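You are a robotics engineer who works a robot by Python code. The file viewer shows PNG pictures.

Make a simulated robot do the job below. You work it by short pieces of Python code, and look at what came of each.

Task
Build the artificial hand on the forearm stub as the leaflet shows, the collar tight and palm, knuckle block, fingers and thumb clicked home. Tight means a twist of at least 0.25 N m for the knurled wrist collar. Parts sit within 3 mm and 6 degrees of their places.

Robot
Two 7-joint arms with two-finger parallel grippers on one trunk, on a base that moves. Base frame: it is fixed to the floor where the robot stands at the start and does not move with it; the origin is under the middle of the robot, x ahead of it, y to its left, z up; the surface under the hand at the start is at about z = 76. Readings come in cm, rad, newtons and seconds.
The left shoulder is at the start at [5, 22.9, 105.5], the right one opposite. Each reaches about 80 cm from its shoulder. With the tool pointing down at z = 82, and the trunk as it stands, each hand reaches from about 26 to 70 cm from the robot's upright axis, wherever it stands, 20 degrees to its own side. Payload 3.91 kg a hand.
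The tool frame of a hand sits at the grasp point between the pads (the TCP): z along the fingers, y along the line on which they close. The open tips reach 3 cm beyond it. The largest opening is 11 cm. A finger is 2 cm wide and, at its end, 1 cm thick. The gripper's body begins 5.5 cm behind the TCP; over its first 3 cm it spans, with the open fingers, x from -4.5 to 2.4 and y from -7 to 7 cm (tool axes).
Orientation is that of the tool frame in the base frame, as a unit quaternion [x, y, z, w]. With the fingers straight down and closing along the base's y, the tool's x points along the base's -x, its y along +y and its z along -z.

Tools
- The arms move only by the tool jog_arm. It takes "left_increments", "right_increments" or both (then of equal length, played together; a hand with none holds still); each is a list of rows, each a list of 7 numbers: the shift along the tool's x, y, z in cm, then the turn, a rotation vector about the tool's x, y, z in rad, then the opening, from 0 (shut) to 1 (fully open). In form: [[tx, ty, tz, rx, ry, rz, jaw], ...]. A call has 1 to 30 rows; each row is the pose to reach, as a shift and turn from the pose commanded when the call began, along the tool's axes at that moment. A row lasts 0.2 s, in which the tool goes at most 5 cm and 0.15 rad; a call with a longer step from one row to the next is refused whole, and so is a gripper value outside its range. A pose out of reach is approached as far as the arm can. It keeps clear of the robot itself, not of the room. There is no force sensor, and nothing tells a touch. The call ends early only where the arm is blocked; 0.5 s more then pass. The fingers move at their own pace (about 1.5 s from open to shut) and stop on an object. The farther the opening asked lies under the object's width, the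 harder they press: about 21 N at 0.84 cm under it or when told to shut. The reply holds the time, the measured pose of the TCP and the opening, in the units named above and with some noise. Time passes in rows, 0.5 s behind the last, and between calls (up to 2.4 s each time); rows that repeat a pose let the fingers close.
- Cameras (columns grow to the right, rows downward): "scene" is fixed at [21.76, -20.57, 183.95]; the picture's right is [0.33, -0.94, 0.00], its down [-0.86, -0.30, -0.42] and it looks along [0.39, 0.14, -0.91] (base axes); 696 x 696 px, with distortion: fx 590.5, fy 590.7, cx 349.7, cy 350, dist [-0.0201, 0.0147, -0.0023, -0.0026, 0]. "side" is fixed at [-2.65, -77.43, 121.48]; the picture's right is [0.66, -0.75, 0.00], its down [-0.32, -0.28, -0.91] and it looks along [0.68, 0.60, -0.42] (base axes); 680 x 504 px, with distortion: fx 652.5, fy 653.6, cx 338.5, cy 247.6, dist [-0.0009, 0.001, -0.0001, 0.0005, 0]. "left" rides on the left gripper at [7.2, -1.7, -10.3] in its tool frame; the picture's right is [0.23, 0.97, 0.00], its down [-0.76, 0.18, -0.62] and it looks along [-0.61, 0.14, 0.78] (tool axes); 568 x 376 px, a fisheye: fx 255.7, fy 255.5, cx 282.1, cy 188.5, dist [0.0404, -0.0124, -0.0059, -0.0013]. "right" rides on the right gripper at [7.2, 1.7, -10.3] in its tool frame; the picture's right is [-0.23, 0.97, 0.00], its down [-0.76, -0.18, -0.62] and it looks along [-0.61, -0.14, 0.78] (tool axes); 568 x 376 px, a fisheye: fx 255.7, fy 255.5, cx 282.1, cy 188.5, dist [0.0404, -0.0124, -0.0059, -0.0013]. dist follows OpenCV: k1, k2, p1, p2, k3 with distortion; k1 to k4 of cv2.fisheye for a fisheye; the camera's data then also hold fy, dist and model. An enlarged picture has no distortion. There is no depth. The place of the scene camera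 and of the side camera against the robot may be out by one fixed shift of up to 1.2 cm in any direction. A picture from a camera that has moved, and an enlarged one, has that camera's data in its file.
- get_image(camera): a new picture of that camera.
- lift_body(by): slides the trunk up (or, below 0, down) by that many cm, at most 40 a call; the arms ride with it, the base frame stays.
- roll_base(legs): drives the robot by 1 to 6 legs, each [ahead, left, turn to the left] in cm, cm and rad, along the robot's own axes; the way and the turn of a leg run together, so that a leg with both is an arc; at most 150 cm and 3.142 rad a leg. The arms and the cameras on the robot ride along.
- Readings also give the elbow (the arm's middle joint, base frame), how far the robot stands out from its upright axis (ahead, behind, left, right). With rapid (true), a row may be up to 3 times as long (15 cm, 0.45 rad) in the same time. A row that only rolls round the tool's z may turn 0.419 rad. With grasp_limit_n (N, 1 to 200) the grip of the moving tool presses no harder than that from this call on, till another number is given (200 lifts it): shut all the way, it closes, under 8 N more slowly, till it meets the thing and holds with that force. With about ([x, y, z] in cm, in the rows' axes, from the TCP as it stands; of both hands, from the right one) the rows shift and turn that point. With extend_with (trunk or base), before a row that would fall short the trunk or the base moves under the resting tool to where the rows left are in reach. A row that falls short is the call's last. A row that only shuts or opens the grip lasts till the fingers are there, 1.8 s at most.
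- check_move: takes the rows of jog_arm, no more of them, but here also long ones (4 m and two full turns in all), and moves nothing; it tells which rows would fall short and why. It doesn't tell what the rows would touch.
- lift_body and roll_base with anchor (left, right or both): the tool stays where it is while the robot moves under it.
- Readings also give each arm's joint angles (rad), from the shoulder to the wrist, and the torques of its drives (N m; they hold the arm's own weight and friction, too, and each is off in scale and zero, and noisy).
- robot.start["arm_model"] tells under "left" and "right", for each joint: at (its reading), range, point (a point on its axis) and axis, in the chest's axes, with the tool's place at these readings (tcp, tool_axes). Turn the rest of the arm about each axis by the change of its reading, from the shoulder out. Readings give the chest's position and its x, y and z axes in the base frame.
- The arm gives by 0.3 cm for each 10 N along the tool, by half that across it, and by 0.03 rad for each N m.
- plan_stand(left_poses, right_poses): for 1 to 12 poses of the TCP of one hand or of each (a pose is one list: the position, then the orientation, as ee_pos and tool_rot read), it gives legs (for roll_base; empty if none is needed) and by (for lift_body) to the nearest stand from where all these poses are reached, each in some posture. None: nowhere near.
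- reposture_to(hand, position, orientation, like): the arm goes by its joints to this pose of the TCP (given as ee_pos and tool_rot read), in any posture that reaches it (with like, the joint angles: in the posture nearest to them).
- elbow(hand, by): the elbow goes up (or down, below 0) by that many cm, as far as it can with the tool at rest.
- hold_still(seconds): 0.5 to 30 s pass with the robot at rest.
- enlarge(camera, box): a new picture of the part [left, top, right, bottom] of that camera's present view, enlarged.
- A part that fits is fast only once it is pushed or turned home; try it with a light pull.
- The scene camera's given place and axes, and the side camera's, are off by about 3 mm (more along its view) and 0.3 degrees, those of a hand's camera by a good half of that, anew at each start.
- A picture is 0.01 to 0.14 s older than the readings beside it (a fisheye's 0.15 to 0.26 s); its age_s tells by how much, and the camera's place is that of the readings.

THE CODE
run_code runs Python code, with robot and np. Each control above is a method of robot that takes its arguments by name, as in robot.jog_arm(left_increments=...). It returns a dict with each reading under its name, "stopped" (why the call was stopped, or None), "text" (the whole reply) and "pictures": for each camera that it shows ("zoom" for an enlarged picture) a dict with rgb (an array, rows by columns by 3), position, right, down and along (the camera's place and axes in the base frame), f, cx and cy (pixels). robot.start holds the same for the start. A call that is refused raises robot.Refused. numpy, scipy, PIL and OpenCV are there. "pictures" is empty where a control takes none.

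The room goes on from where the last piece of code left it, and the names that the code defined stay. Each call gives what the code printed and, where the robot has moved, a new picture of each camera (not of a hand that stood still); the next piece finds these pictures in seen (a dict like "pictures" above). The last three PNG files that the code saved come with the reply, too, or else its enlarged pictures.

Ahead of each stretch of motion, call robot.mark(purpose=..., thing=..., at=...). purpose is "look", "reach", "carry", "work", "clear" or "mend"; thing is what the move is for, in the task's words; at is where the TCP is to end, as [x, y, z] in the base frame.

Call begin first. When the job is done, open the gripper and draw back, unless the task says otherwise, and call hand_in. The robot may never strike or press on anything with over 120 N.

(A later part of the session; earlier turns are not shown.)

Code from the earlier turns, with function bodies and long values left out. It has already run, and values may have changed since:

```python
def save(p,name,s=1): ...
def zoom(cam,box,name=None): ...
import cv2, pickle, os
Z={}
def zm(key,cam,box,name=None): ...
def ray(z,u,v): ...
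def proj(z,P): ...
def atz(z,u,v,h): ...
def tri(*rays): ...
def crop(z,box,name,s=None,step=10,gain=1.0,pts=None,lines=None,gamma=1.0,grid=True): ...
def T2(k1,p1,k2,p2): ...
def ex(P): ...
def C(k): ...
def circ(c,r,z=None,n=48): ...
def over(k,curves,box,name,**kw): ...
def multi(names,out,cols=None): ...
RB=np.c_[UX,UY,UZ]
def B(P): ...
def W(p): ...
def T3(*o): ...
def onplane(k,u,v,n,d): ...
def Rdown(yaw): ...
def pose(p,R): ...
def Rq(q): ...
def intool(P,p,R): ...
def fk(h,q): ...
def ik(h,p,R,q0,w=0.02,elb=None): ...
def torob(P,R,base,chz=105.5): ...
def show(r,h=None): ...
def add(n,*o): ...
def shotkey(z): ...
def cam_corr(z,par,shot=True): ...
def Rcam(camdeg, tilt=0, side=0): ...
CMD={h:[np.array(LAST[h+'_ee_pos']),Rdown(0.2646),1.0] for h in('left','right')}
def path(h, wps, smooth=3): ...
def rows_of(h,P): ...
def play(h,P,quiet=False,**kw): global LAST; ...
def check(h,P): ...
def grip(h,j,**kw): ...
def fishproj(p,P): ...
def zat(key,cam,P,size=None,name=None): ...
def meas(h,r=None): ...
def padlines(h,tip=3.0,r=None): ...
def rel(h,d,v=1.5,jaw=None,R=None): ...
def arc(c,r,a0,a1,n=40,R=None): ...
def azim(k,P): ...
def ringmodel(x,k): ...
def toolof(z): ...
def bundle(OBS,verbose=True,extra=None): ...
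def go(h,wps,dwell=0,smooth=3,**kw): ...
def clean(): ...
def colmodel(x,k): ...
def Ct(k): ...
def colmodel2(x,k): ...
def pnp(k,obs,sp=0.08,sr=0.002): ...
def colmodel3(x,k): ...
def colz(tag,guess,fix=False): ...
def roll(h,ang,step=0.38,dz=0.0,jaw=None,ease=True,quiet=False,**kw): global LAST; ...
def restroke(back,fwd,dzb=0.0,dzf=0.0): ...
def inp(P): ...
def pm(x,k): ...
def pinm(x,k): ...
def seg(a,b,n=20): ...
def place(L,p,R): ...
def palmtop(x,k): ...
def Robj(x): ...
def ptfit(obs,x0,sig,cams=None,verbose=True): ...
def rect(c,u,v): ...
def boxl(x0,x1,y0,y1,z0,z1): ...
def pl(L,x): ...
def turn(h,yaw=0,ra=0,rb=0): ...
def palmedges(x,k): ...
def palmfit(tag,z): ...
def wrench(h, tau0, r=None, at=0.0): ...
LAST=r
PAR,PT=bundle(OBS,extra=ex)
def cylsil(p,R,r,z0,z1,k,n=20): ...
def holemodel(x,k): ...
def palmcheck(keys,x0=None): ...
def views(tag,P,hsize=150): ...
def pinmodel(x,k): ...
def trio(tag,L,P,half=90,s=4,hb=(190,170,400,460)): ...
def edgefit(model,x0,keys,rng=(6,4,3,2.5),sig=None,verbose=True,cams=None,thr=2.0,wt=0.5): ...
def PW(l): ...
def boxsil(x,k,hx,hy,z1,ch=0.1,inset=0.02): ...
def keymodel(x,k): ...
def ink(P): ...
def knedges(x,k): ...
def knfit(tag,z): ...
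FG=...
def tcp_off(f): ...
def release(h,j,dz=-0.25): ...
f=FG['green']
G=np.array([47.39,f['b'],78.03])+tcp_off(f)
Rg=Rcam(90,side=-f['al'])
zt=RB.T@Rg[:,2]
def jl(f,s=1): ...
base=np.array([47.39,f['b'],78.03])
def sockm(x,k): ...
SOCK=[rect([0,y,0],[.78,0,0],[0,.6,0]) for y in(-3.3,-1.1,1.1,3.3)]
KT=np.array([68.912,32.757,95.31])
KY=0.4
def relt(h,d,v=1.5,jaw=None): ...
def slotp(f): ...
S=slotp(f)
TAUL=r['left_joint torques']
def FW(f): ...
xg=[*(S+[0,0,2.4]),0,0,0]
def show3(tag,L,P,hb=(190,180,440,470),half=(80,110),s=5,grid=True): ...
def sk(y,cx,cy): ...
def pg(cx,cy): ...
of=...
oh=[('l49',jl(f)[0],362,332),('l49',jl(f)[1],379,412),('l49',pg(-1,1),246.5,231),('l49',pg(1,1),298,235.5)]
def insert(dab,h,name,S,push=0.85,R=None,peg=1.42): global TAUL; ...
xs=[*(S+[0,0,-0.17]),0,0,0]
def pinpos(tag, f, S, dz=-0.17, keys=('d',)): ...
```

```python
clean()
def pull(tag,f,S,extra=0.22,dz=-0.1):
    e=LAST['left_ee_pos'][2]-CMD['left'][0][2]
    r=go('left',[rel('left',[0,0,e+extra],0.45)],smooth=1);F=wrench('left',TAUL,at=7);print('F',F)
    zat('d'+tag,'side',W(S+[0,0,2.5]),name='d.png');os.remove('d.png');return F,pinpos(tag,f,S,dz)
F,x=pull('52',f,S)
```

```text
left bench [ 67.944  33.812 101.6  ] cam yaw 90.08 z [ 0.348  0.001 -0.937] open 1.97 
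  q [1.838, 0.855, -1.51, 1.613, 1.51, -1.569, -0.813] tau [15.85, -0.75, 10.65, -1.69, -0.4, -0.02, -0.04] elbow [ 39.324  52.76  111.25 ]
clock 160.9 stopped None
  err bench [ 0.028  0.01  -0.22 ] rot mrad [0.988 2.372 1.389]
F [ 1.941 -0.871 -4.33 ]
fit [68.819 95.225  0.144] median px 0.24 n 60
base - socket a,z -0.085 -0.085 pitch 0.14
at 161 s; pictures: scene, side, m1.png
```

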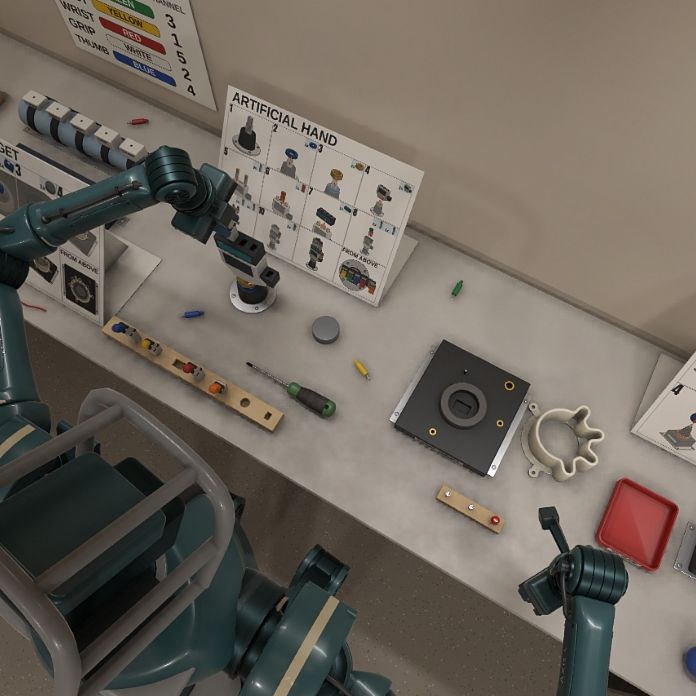

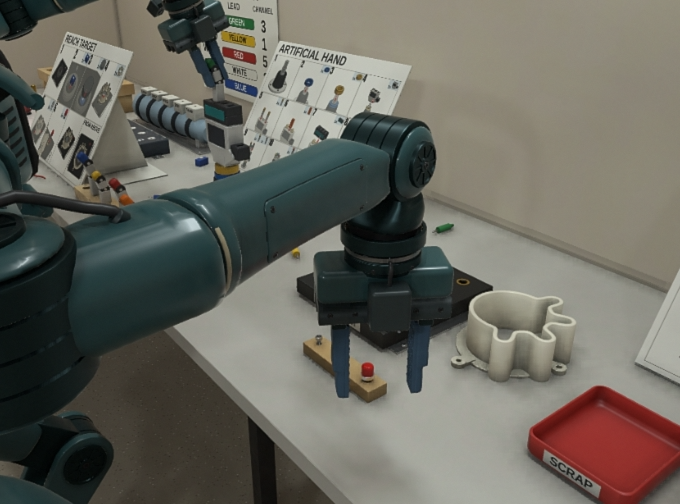

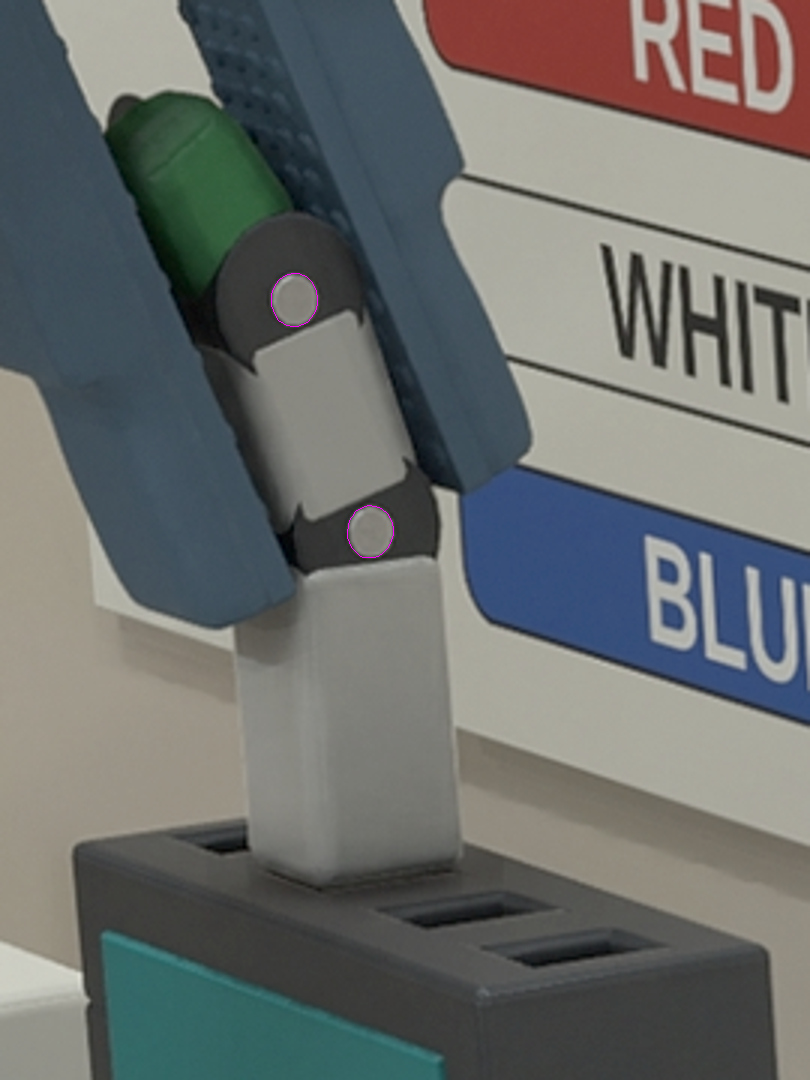

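```python
clean()
def fetch(prev,name,tag,via):
    global f,G,Rg,zt,base
    robot.mark(purpose='clear',thing=prev,at=[float(v) for v in CMD['left'][0]-6.5*CMD['left'][1][:,2]])
    r=release('left',0.33,-0.2)
    f=FG[name];base=np.array([47.40,f['b'],78.03]);G=base+tcp_off(f);Rg=Rcam(90,side=-f['al']);zt=RB.T@Rg[:,2]
    robot.mark(purpose='reach',thing=name+' finger',at=[float(v) for v in W(G)])
    P=path('left',[relt('left',[0,0,-7],2.2),(W(via),Rg,0.34,4.2),(W(G-10*zt),None,0.34,3.8),(W(G-5.5*zt),None,0.33,2.2),(W(G),None,0.3,1.5)])
    check('left',P)
    r=play('left',P+[P[-1]]*2)
    zat('l'+tag,'left',W(G),150,'l.png');zat('d'+tag+'k','side',W(KT+[0,0,3]),name='d.png')
    print([proj(C('l'+tag),W(base+j)) for j in jl(f)])
fetch('green finger','blue','53',[53,40,103])
```

```text
19 every row is in reach
left bench [46.361 45.973 84.79 ] cam yaw 89.86 z [ 0.355  0.003 -0.935] open 3.36 
  q [1.642, 1.773, -1.77, 2.386, 1.243, -1.203, -0.902] tau [3.37, -0.53, 7.19, 1.02, -0.32, 0.25, 0.03] elbow [ 14.265  61.672 105.17 ]
clock 166.3 stopped None
  err bench [-0.101  0.193  0.049] rot mrad [ 3.822  4.129 -2.511]
[array([297.045, 134.902]), array([316.989, 230.333])]
at 166 s; pictures: scene, left, side, l.png, d.png
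```

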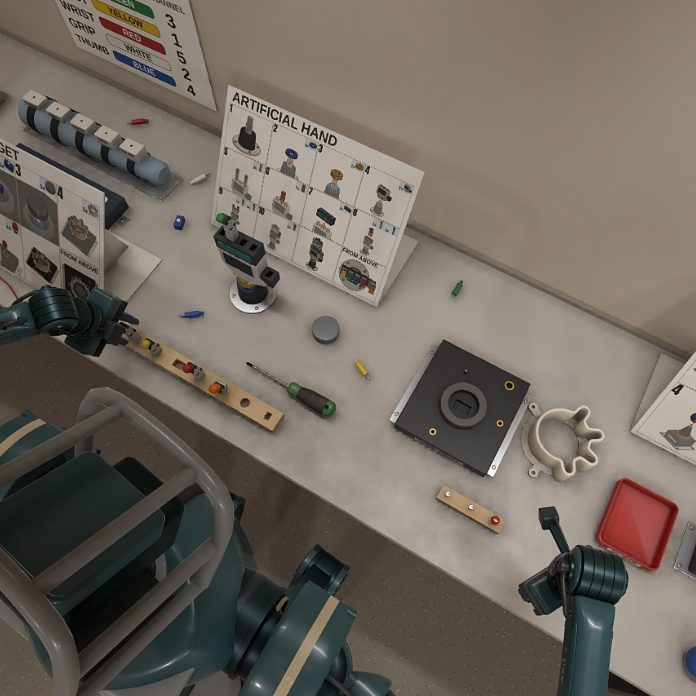

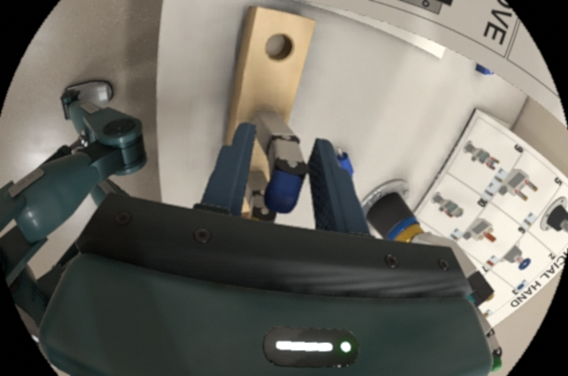

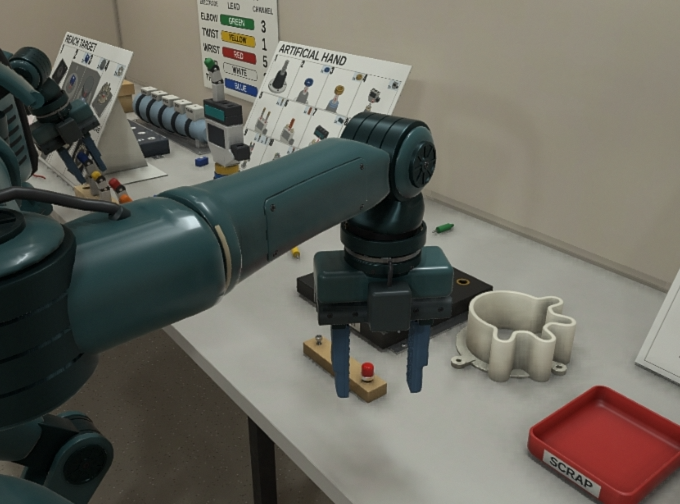

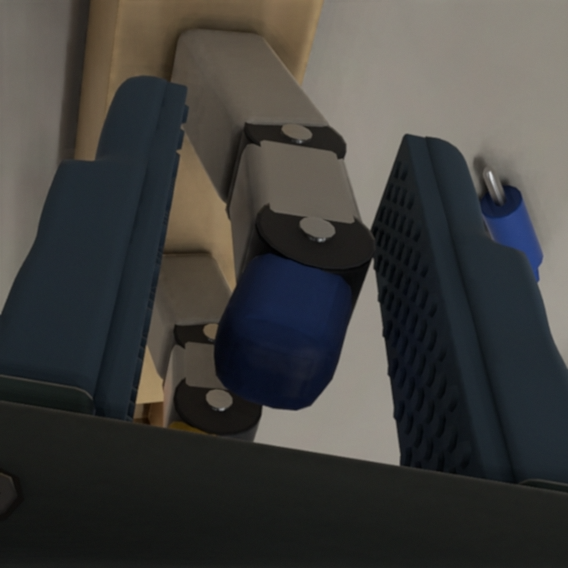

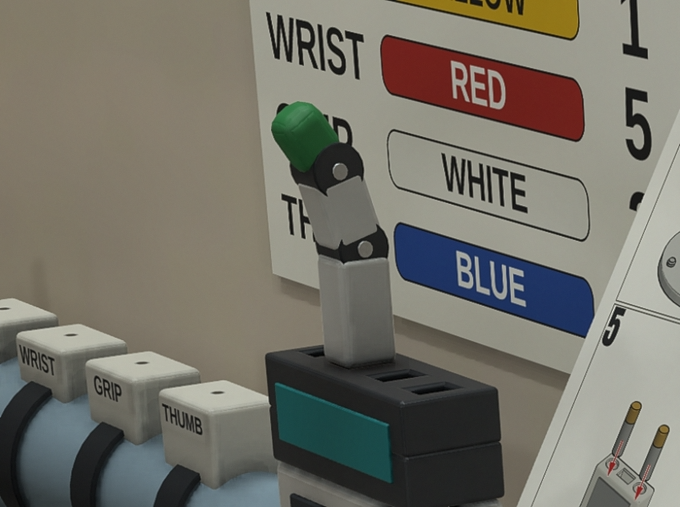

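```python
import inspect
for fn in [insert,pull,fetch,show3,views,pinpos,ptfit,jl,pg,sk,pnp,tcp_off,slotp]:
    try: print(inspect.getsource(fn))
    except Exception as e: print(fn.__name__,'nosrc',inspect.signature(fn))
print(f, base, G)
x=ptfit([('l53',jl(f)[0],296,133),('l53',jl(f)[1],317,229)],[*base,0,0,0],[1,1,.05,.1,.1,.1])
print(x)
print(intool(W(x[:3]+tcp_off(f)),*toolof(Z['l53'])))
print(B(CMD['left'][0]),CMD['left'][2])
```

```text
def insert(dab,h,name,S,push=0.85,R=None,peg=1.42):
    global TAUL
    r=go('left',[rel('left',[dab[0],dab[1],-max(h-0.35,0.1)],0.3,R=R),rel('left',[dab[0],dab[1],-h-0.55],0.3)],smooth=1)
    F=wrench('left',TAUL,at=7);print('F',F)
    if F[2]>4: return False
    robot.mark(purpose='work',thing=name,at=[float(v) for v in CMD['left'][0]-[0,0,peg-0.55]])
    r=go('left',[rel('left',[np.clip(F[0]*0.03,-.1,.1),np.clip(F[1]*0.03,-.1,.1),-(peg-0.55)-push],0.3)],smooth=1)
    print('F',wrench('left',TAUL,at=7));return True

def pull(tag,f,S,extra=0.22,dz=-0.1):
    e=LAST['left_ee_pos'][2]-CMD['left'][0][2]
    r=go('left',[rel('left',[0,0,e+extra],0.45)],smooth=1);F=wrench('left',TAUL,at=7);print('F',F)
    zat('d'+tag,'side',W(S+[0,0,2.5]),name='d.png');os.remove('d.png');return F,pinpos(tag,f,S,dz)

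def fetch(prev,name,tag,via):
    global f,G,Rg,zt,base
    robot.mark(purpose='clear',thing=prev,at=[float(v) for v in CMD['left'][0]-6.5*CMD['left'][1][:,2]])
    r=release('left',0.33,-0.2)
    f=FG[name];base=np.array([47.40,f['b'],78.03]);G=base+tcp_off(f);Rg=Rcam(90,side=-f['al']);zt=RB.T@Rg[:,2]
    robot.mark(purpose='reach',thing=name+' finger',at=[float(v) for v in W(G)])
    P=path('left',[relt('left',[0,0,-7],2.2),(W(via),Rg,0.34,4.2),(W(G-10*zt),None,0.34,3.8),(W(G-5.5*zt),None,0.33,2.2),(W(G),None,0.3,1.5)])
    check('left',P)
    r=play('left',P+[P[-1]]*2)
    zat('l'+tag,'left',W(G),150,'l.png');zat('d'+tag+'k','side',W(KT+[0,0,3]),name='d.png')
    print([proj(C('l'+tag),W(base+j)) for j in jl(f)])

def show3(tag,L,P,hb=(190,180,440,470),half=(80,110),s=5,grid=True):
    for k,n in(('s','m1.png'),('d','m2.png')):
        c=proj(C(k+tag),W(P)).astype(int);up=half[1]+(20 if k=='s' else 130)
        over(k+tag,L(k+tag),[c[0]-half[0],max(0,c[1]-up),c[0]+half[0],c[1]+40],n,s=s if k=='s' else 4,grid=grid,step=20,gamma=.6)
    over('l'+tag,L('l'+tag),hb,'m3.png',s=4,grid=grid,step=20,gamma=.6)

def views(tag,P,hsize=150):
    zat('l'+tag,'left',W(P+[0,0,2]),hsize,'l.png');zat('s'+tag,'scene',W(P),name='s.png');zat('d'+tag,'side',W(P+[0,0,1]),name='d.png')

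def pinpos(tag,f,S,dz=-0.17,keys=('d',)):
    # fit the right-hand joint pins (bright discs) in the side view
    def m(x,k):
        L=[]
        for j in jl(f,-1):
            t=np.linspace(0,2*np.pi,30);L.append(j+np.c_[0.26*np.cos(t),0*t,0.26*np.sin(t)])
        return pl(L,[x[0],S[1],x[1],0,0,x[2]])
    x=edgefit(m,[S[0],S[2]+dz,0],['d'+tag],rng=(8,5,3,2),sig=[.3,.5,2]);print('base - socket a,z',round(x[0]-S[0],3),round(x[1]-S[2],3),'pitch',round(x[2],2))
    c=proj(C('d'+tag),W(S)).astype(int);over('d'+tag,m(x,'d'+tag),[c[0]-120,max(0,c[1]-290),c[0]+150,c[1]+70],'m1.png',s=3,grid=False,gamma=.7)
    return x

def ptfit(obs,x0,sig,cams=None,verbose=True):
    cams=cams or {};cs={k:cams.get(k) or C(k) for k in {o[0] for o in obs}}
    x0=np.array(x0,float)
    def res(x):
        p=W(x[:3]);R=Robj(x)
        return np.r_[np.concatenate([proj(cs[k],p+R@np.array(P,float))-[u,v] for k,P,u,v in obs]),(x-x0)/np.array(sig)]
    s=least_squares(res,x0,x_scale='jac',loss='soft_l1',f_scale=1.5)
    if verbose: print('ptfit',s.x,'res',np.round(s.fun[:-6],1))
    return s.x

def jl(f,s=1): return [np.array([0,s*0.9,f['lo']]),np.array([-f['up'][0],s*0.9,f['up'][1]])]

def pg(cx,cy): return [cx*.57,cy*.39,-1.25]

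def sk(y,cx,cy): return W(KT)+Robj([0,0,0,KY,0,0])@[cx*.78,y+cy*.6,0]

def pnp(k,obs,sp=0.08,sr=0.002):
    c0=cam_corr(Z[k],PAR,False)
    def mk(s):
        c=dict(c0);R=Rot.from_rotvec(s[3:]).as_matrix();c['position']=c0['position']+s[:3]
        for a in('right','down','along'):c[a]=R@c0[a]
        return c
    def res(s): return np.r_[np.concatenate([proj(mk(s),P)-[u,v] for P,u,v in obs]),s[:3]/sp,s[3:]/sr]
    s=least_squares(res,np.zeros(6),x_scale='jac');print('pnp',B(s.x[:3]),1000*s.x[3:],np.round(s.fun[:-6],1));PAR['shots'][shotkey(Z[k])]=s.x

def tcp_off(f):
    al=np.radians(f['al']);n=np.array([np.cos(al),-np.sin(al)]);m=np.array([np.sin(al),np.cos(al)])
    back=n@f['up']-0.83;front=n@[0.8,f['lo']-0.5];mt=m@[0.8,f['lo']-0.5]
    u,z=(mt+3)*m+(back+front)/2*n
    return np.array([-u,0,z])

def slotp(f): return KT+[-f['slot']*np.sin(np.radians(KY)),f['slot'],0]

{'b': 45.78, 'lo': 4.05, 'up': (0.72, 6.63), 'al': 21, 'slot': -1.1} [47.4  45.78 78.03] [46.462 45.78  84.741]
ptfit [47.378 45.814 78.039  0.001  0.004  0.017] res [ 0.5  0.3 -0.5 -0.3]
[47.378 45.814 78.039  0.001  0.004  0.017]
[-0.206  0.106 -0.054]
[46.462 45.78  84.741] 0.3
at 166 s; pictures: none, as the robot has not moved
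```

```python
p0=CMD['left'][0]+W([0,-0.13,0])-W([0,0,0]);R0=CMD['left'][1]
r=play('left',[(p0,R0,0.3),(p0,R0,0.27),(p0,R0,0.0),(p0,R0,0.0),(p0,R0,0.0)])
print(B(r['left_ee_pos']),r.get('left_gripper_opening'),[k for k in r if k.startswith('left')])
zat('l54','left',W(G),150,'l.png')
print([proj(C('l54'),W(base+j)) for j in jl(f)])
```

```text
left bench [46.516 45.698 84.7  ] cam yaw 90.03 z [ 0.356  0.005 -0.935] open 2.01 
  q [1.641, 1.77, -1.77, 2.391, 1.237, -1.203, -0.894] tau [3.61, 0.13, 7.25, 0.93, -0.14, 0.16, 0.02] elbow [ 14.171  61.787 104.9  ]
clock 167.8 stopped None
  err bench [ 0.054  0.048 -0.041] rot mrad [4.826 2.829 0.537]
[46.516 45.698 84.7  ] None ['left_ee_pos', 'left_tool_rot', 'left_opening', 'left_joint angles', 'left_joint torques', 'left_elbow', "left joints allow a turn about the tool's z of"]
[array([298.67 , 140.027]), array([319.031, 232.61 ])]
at 168 s; pictures: scene, left, side, l.png
```

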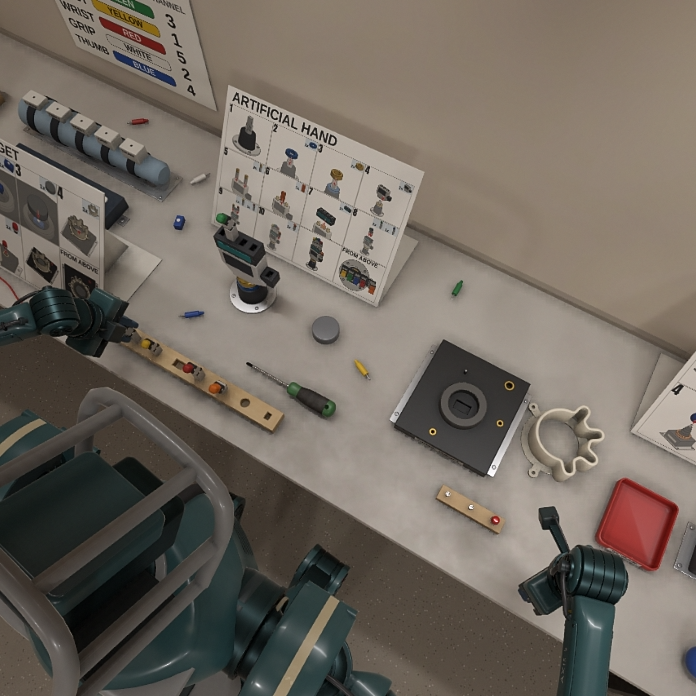

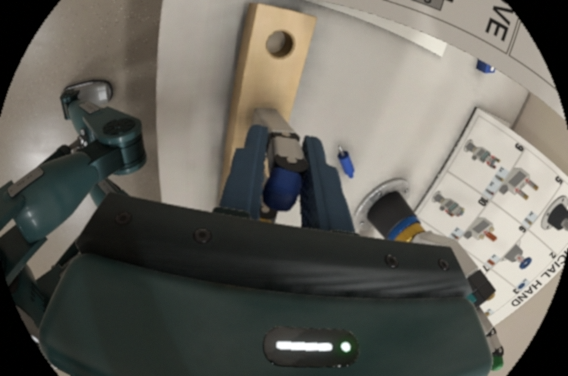

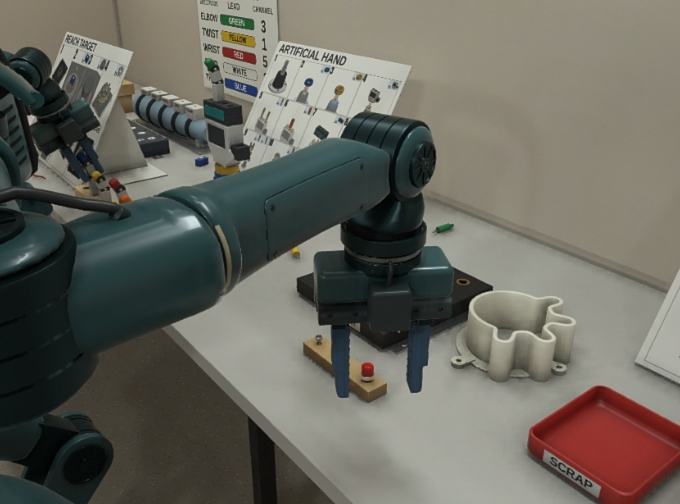

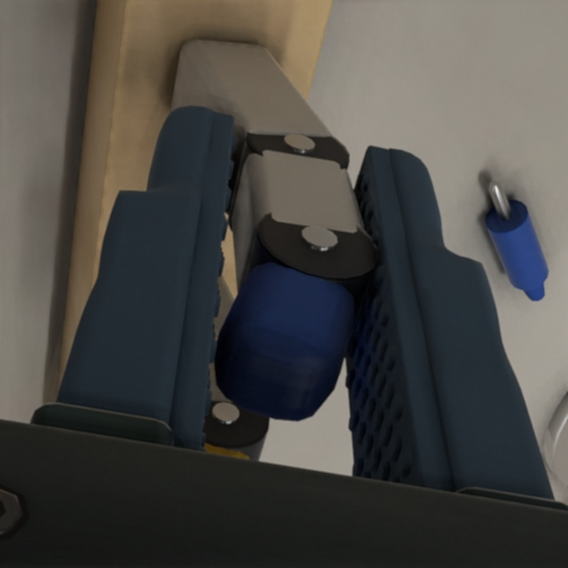

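```python
S=slotp(f);Hv=S+tcp_off(f)+[0,-0.15,2.4]
robot.mark(purpose='carry',thing='blue finger',at=[float(v) for v in W(S+tcp_off(f))])
P=path('left',[rel('left',[0,0,2.6],0.9),rel('left',[0.5,0,11],3),(W([58,32.5,105]),None,None,4.2),(W(Hv+[-4.5,-1.0,0.8]),None,None,2.6),(W(Hv+[-1,-0.6,0.4]),None,None,1.4),(W(Hv),None,None,0.7)])
print(len(P));print(np.round([B(p[0]) for p in P],2))
check('left',P)
```

```text
19
[[ 46.46  45.65  85.04]
 [ 46.46  45.65  85.63]
 [ 46.47  45.65  86.59]
 [ 46.53  45.65  88.24]
 [ 46.66  45.65  90.58]
 [ 47.02  45.4   93.47]
 [ 48.12  44.22  96.02]
 [ 49.95  42.1   98.24]
 [ 52.31  39.28 100.22]
 [ 54.66  36.47 102.2 ]
 [ 57.04  34.04 103.81]
 [ 59.43  32.25 104.8 ]
 [ 61.73  31.21 105.13]
 [ 63.69  30.79 105.11]
 [ 65.3   30.71 105.01]
 [ 66.46  30.92 104.84]
 [ 67.36  31.18 104.64]
 [ 67.79  31.39 104.5 ]
 [ 67.98  31.51 104.42]]
19 every row is in reach
at 168 s; pictures: scene, side
```

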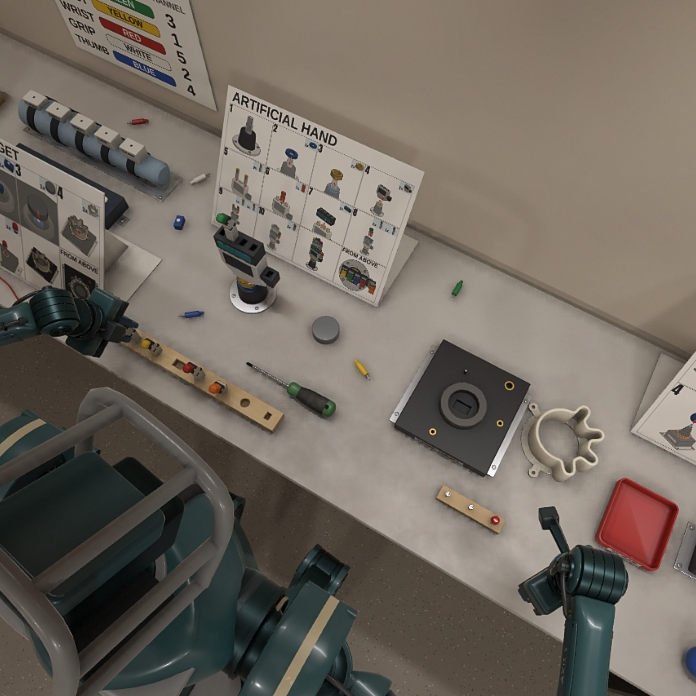

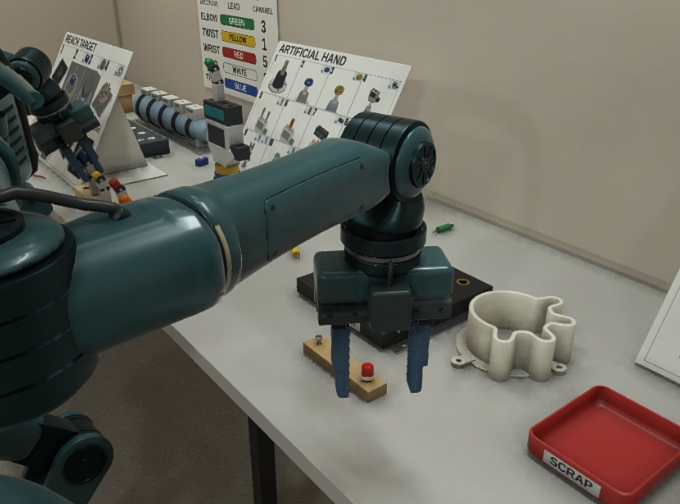

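```python
r=play('left',P+[P[-1]]*2);TAUL=r['left_joint torques']
tag='55';views(tag,S+[0,0,1.5],150)
xg=[*(S+[0,-0.15,2.4]),0,0,0]
show3(tag,lambda k:pl(FW(f),xg)+pl(SOCK,[*KT,KY,0,0]),S)
for k in 'sdl':
    print(k,[np.round(proj(C(k+tag),W(np.array(xg[:3])+j)),1) for j in jl(f,1 if k=='l' else -1)],[np.round(proj(C(k+tag),W(np.array(xg[:3])+pg(*c))),1) for c in[(-1,-1),(1,-1),(-1,1),(1,1)]])
```

```text
left bench [ 67.887  31.478 104.39 ] cam yaw 89.96 z [ 0.362 -0.    -0.932] open 2.01 
  q [1.902, 0.792, -1.522, 1.587, 1.543, -1.595, -0.777] tau [14.23, -0.94, 8.99, -1.17, -0.33, 0.22, 0.05] elbow [ 40.379  51.467 113.52 ]
clock 172.1 stopped None
  err bench [-0.095 -0.029 -0.031] rot mrad [-0.129 -3.752 -0.656]
s [array([360.9, 262.9]), array([331. , 224.6])] [array([364.5, 377.9]), array([386.2, 350.3]), array([342.8, 366.7]), array([364.6, 339.3])]
d [array([379.6, 145.8]), array([351.3,  58.5])] [array([367.5, 324.4]), array([400.8, 319.5]), array([355.1, 320. ]), array([388.3, 315.2])]
l [array([361. , 352.1]), array([381.4, 439.6])] [array([233.9, 283.6]), array([283.2, 286.9]), array([239.4, 248.7]), array([289.8, 253.1])]
at 172 s; pictures: scene, left, side, m1.png, m2.png, m3.png
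```

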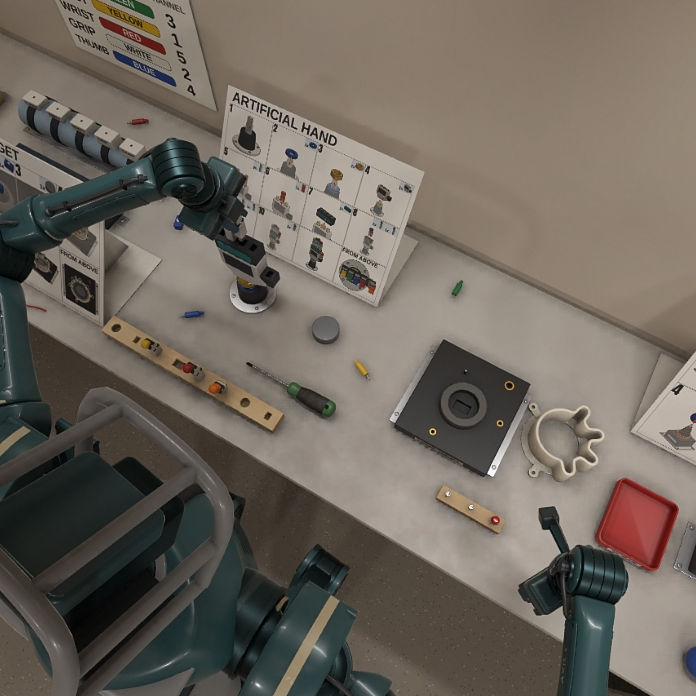

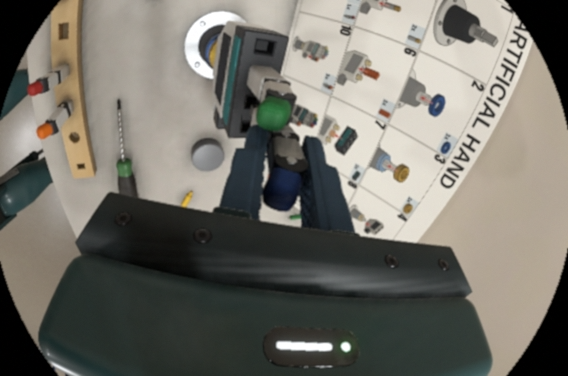

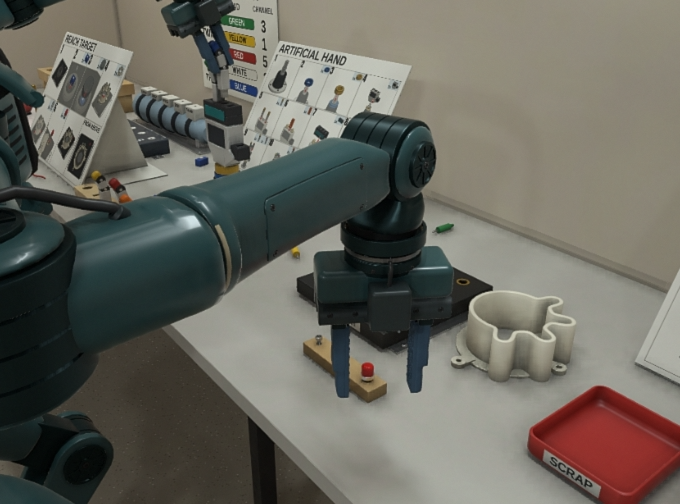

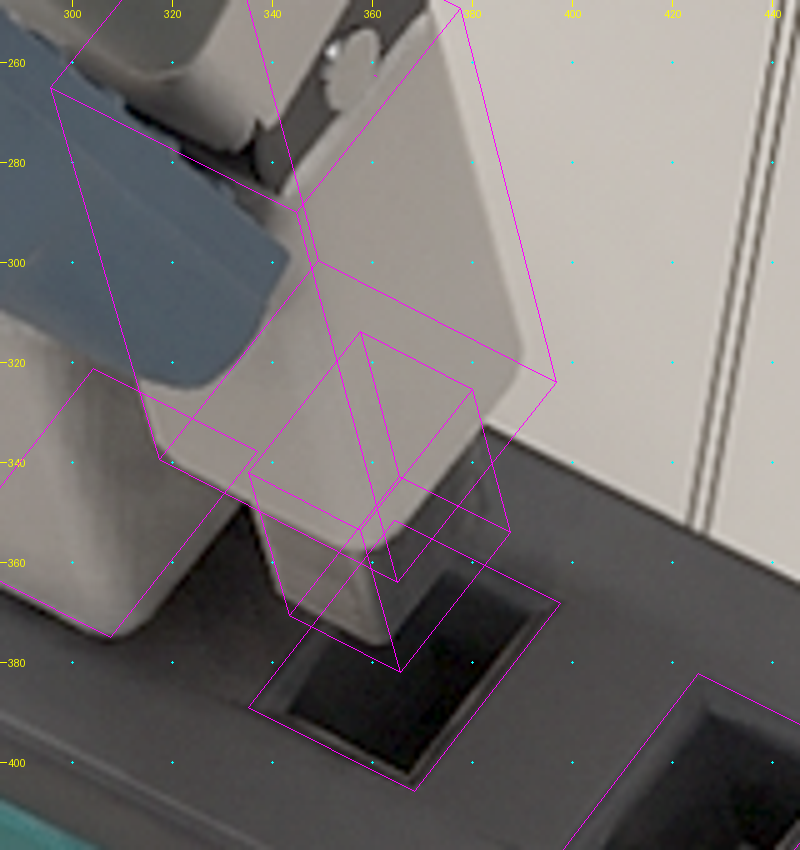

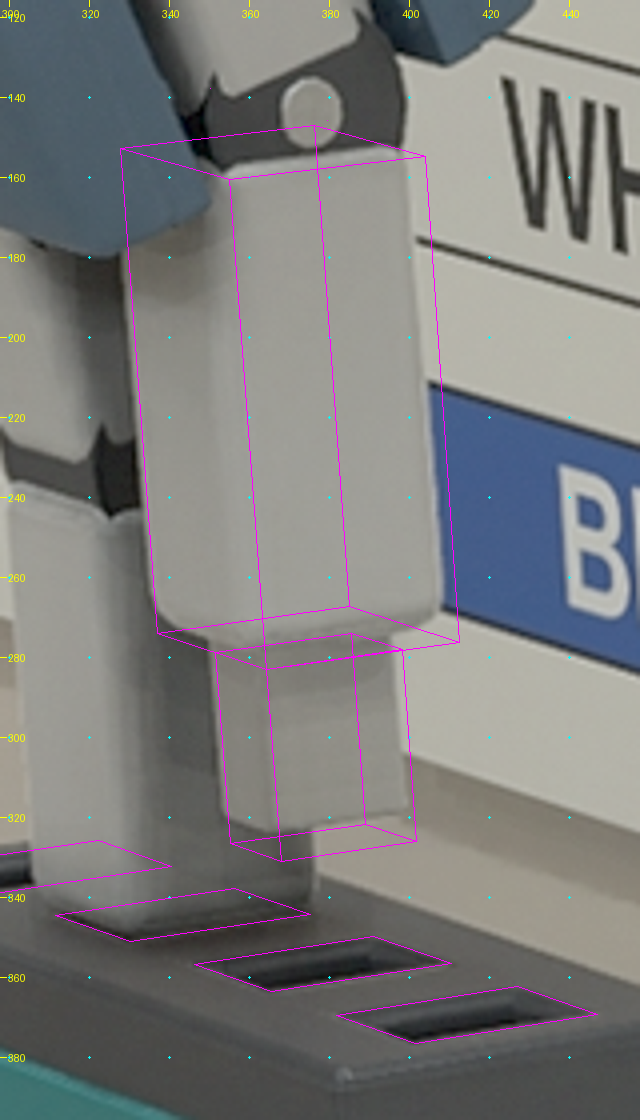

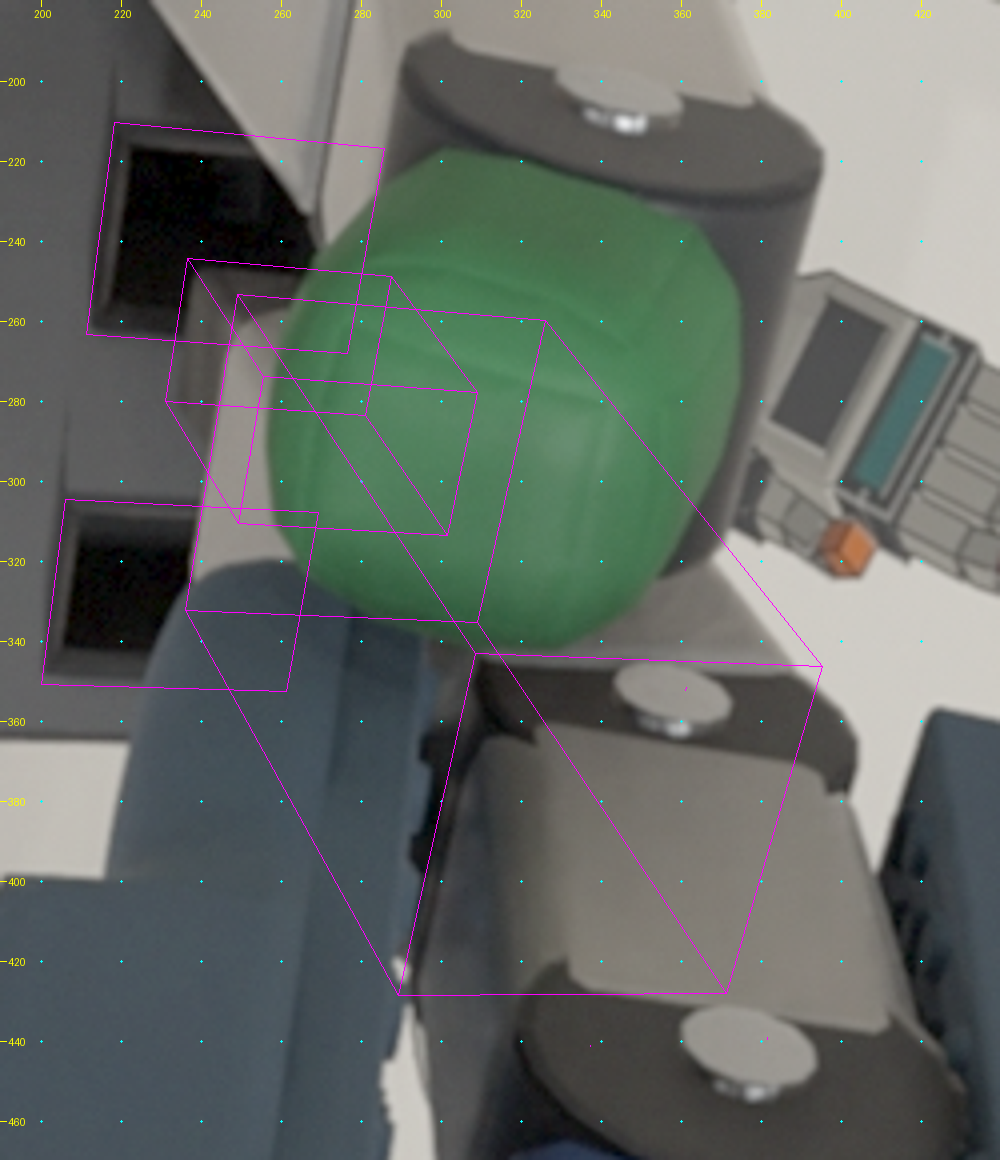

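```python
obs=[('s55',jl(f,-1)[0],356.5,261.8),('s55',pg(-1,-1),361.5,377),('s55',pg(-1,1),340.8,366.3),
('d55',jl(f,-1)[0],375.5,143.6),('d55',pg(-1,-1),365.5,323.7),('d55',pg(1,-1),399.5,319),('d55',pg(-1,1),353.5,319),
('l55',jl(f)[0],358,352.3),('l55',jl(f)[1],377,440.5)]
x=ptfit(obs,xg,[1,1,1,1,2,2])
pe=B(W(x[:3])+Robj(x)@[0,0,-1.25]);print('peg end - socket',pe-S,'base',x[:3]-S)
x2=ptfit(obs[:7],xg,[1,1,1,1,2,2]);print(B(W(x2[:3])+Robj(x2)@[0,0,-1.25])-S)
```

```text
ptfit [68.868 31.544 97.766 -0.104  0.076 -0.469] res [ 1.4  1.6  0.8  0.3 -0.2 -0.1  0.8  0.5  0.  -1.  -0.7 -1.5 -0.3 -0.7  0.2 -0.3 -0.2 -0.6]
peg end - socket [-0.041 -0.111  1.206] base [-0.051 -0.113  2.456]
ptfit [68.888 31.579 97.733 -0.309 -0.659 -0.247] res [-0.3  0.   0.6  0.2 -0.2 -0.1  0.4  0.8  0.2 -0.4 -0.5 -0.7 -0.1  0.3]
[-0.026 -0.093  1.173]
at 172 s; pictures: none, as the robot has not moved
```

```python
ok=insert([0.0,0.09],1.19,'blue finger',S);print(ok)
zat('d56','side',W(S+[0,0,2.5]),name='d.png');os.remove('d.png');x=pinpos('56',f,S)
```

```text
left bench [ 67.891  31.561 102.85 ] cam yaw 89.98 z [ 0.363  0.001 -0.932] open 2.01 
  q [1.873, 0.806, -1.527, 1.611, 1.52, -1.567, -0.766] tau [12.41, -0.42, 7.54, -0.91, -0.16, 0.21, -0.01] elbow [ 40.227  51.937 112.63 ]
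clock 173.6 stopped None
  err bench [-0.091 -0.036  0.169] rot mrad [ 1.388 -5.004 -0.375]
F [-1.011  0.39   3.971]
left bench [ 67.964  31.554 102.03 ] cam yaw 90.06 z [ 0.374  0.002 -0.928] open 2.01 
  q [1.85, 0.82, -1.531, 1.637, 1.499, -1.543, -0.754] tau [5.01, -0.89, 1.2, -0.49, 0.83, -0.25, -0.04] elbow [ 40.371  52.036 111.99 ]
clock 174.9 stopped None
  err bench [ 0.012 -0.054  1.069] rot mrad [  2.217 -16.358   1.074]
F [-3.288  1.556 20.25 ]
True
fit [68.863 95.246 -0.934] median px 0.36 n 60
base - socket a,z -0.056 -0.064 pitch -0.93
at 175 s; pictures: scene, left, side, m1.png
```

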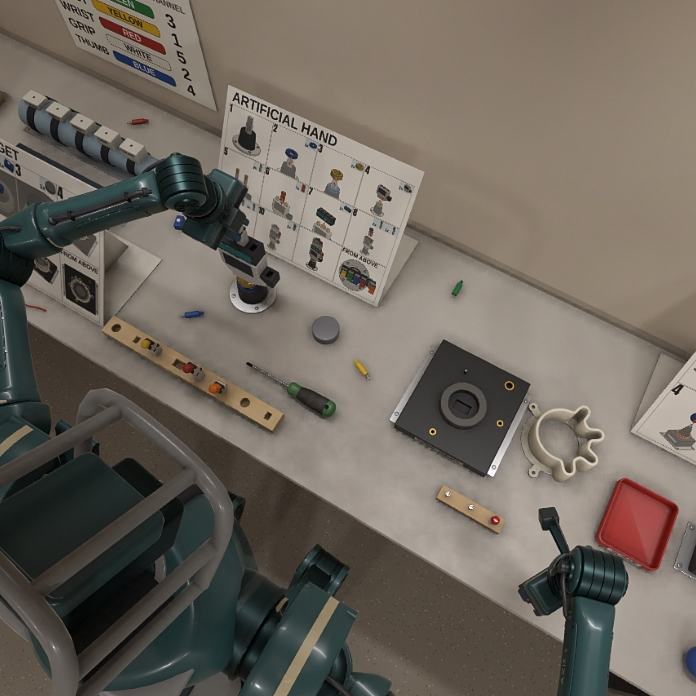

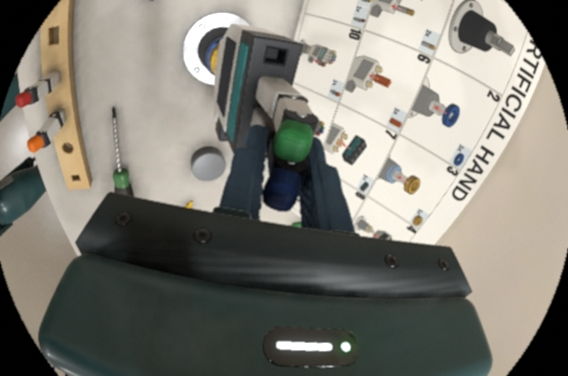

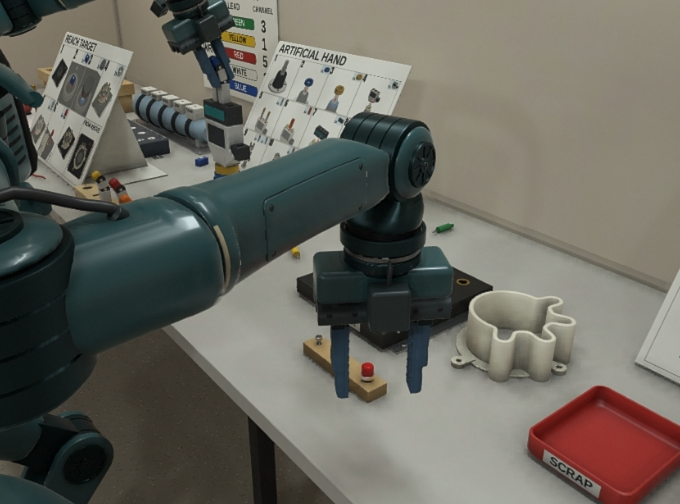

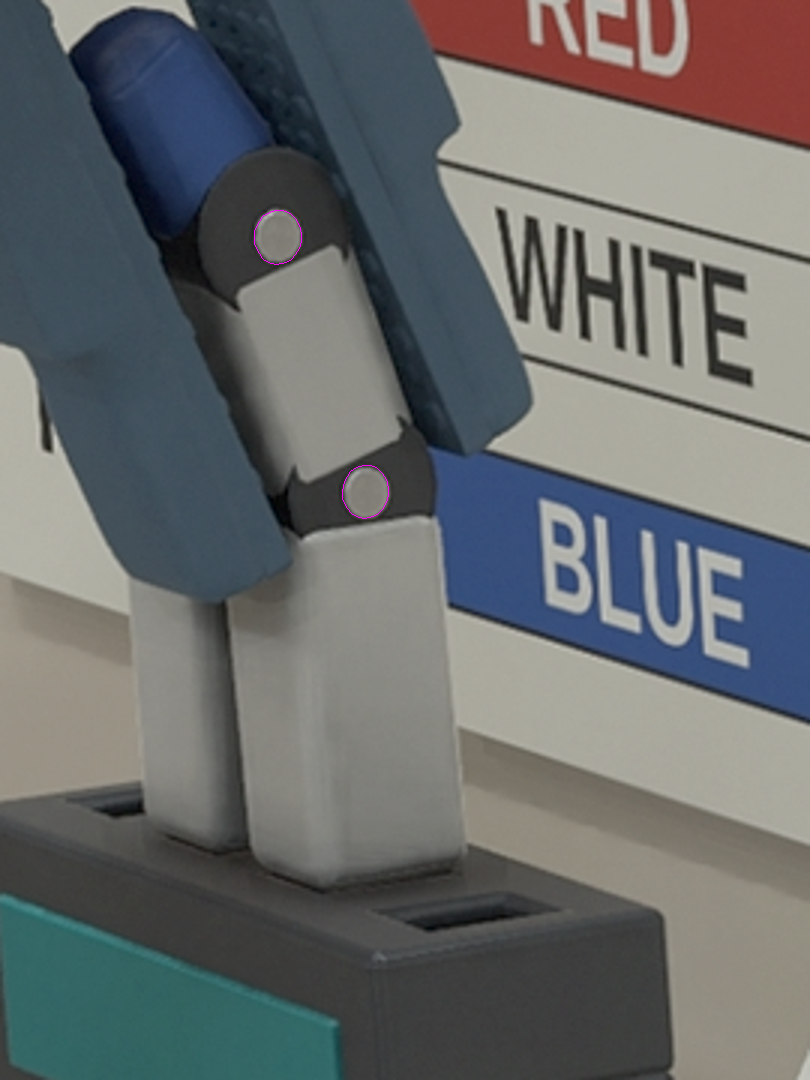

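```python
F,x=pull('57',f,S,0.3)
```

```text
left bench [ 68.022  31.566 101.84 ] cam yaw 89.88 z [ 0.354 -0.001 -0.935] open 2.01 
  q [1.852, 0.81, -1.525, 1.616, 1.515, -1.562, -0.764] tau [17.09, -0.79, 12.82, -2.05, -0.71, 0.3, -0.03] elbow [ 40.288  51.989 112.4  ]
clock 175.9 stopped None
  err bench [ 0.071 -0.043 -0.49 ] rot mrad [-0.694  4.838 -2.056]
F [ 1.764 -0.692 -8.404]
fit [68.882 95.256  0.054] median px 0.37 n 60
base - socket a,z -0.037 -0.054 pitch 0.05
at 176 s; pictures: scene, side, m1.png
```

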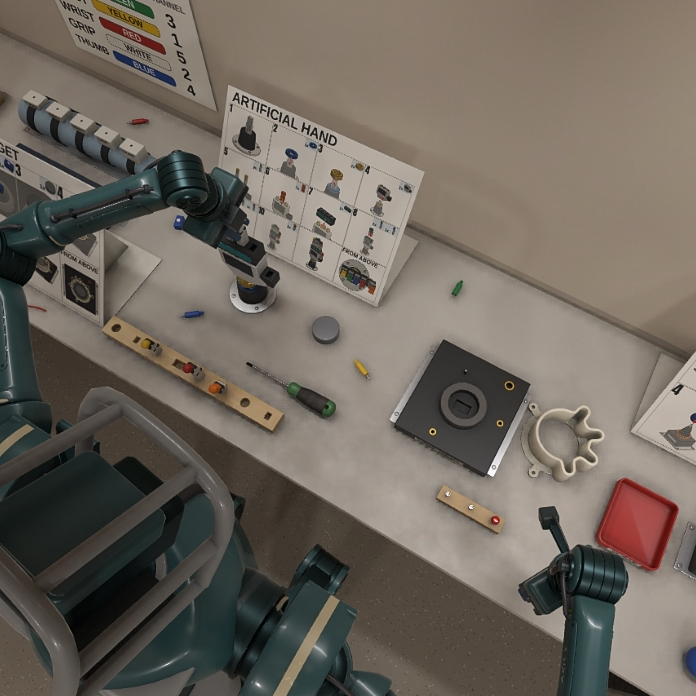

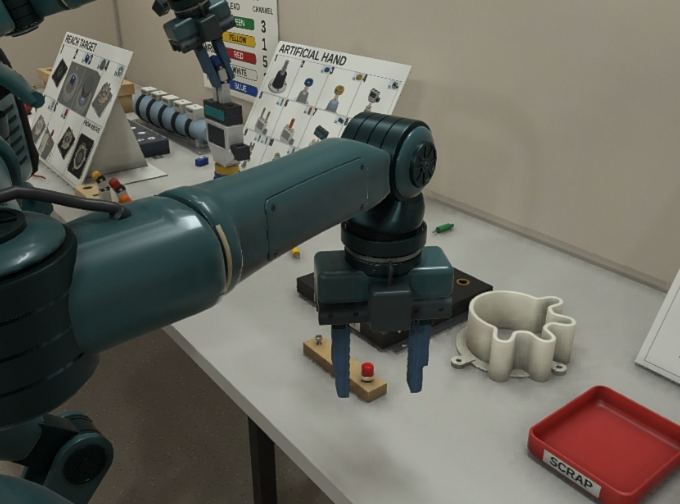

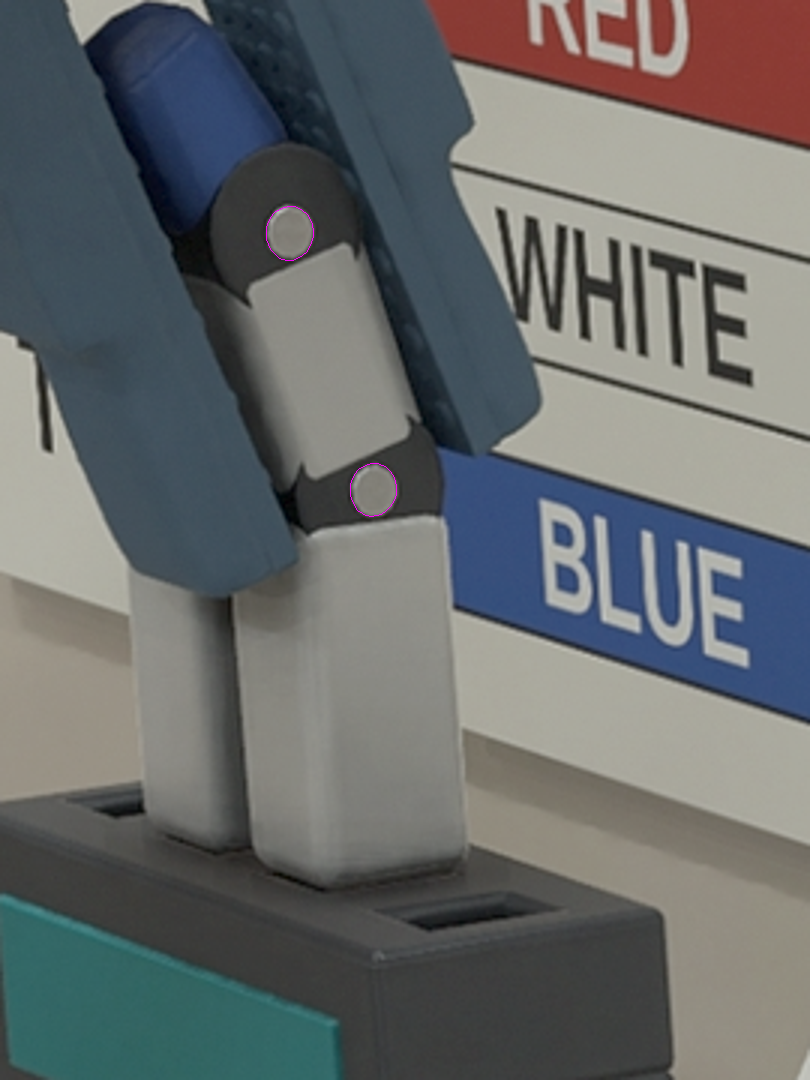

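```python
print(FG)
fetch('blue finger','yellow','58',[55,36.5,106])
```

```text
{'green': {'b': 14.58, 'lo': 3.7, 'up': (0.655, 6.07), 'al': 20.5, 'slot': 1.1}, 'blue': {'b': 45.78, 'lo': 4.05, 'up': (0.72, 6.63), 'al': 21, 'slot': -1.1}, 'yellow': {'b': 40.58, 'lo': 2.88, 'up': (0.52, 4.74), 'al': 19.8, 'slot': 3.3}, 'red': {'b': 30.18, 'lo': 3.6, 'up': (0.63, 5.92), 'al': 20.5, 'slot': -3.3}}
19 left hand would fall short: row 12, 13, 14, 15 (row 12: joint 4 at its end (1 is at the shoulder); short by 0.8 cm and 0.0 rad; another posture of the arm reaches the last pose; with extend_with the robot looks for a place from which the rows are in reach)
left bench [44.468 40.229 94.02 ] cam yaw 90.04 z [ 0.338  0.004 -0.941] open 3.6 
  q [1.815, 1.637, -1.515, 2.513, 1.536, -1.541, -0.695] tau [4.87, -1.35, 6.71, -1.92, -0.24, 0.09, 0.08] elbow [ 18.489  61.583 106.31 ]
clock 179.9 stopped None
  err bench [-2.006 -0.351 10.467] rot mrad [4.445 0.524 0.693]
[array([315.039, 264.998]), array([316.608, 285.125])]
at 180 s; pictures: scene, left, side, l.png, d.png
```

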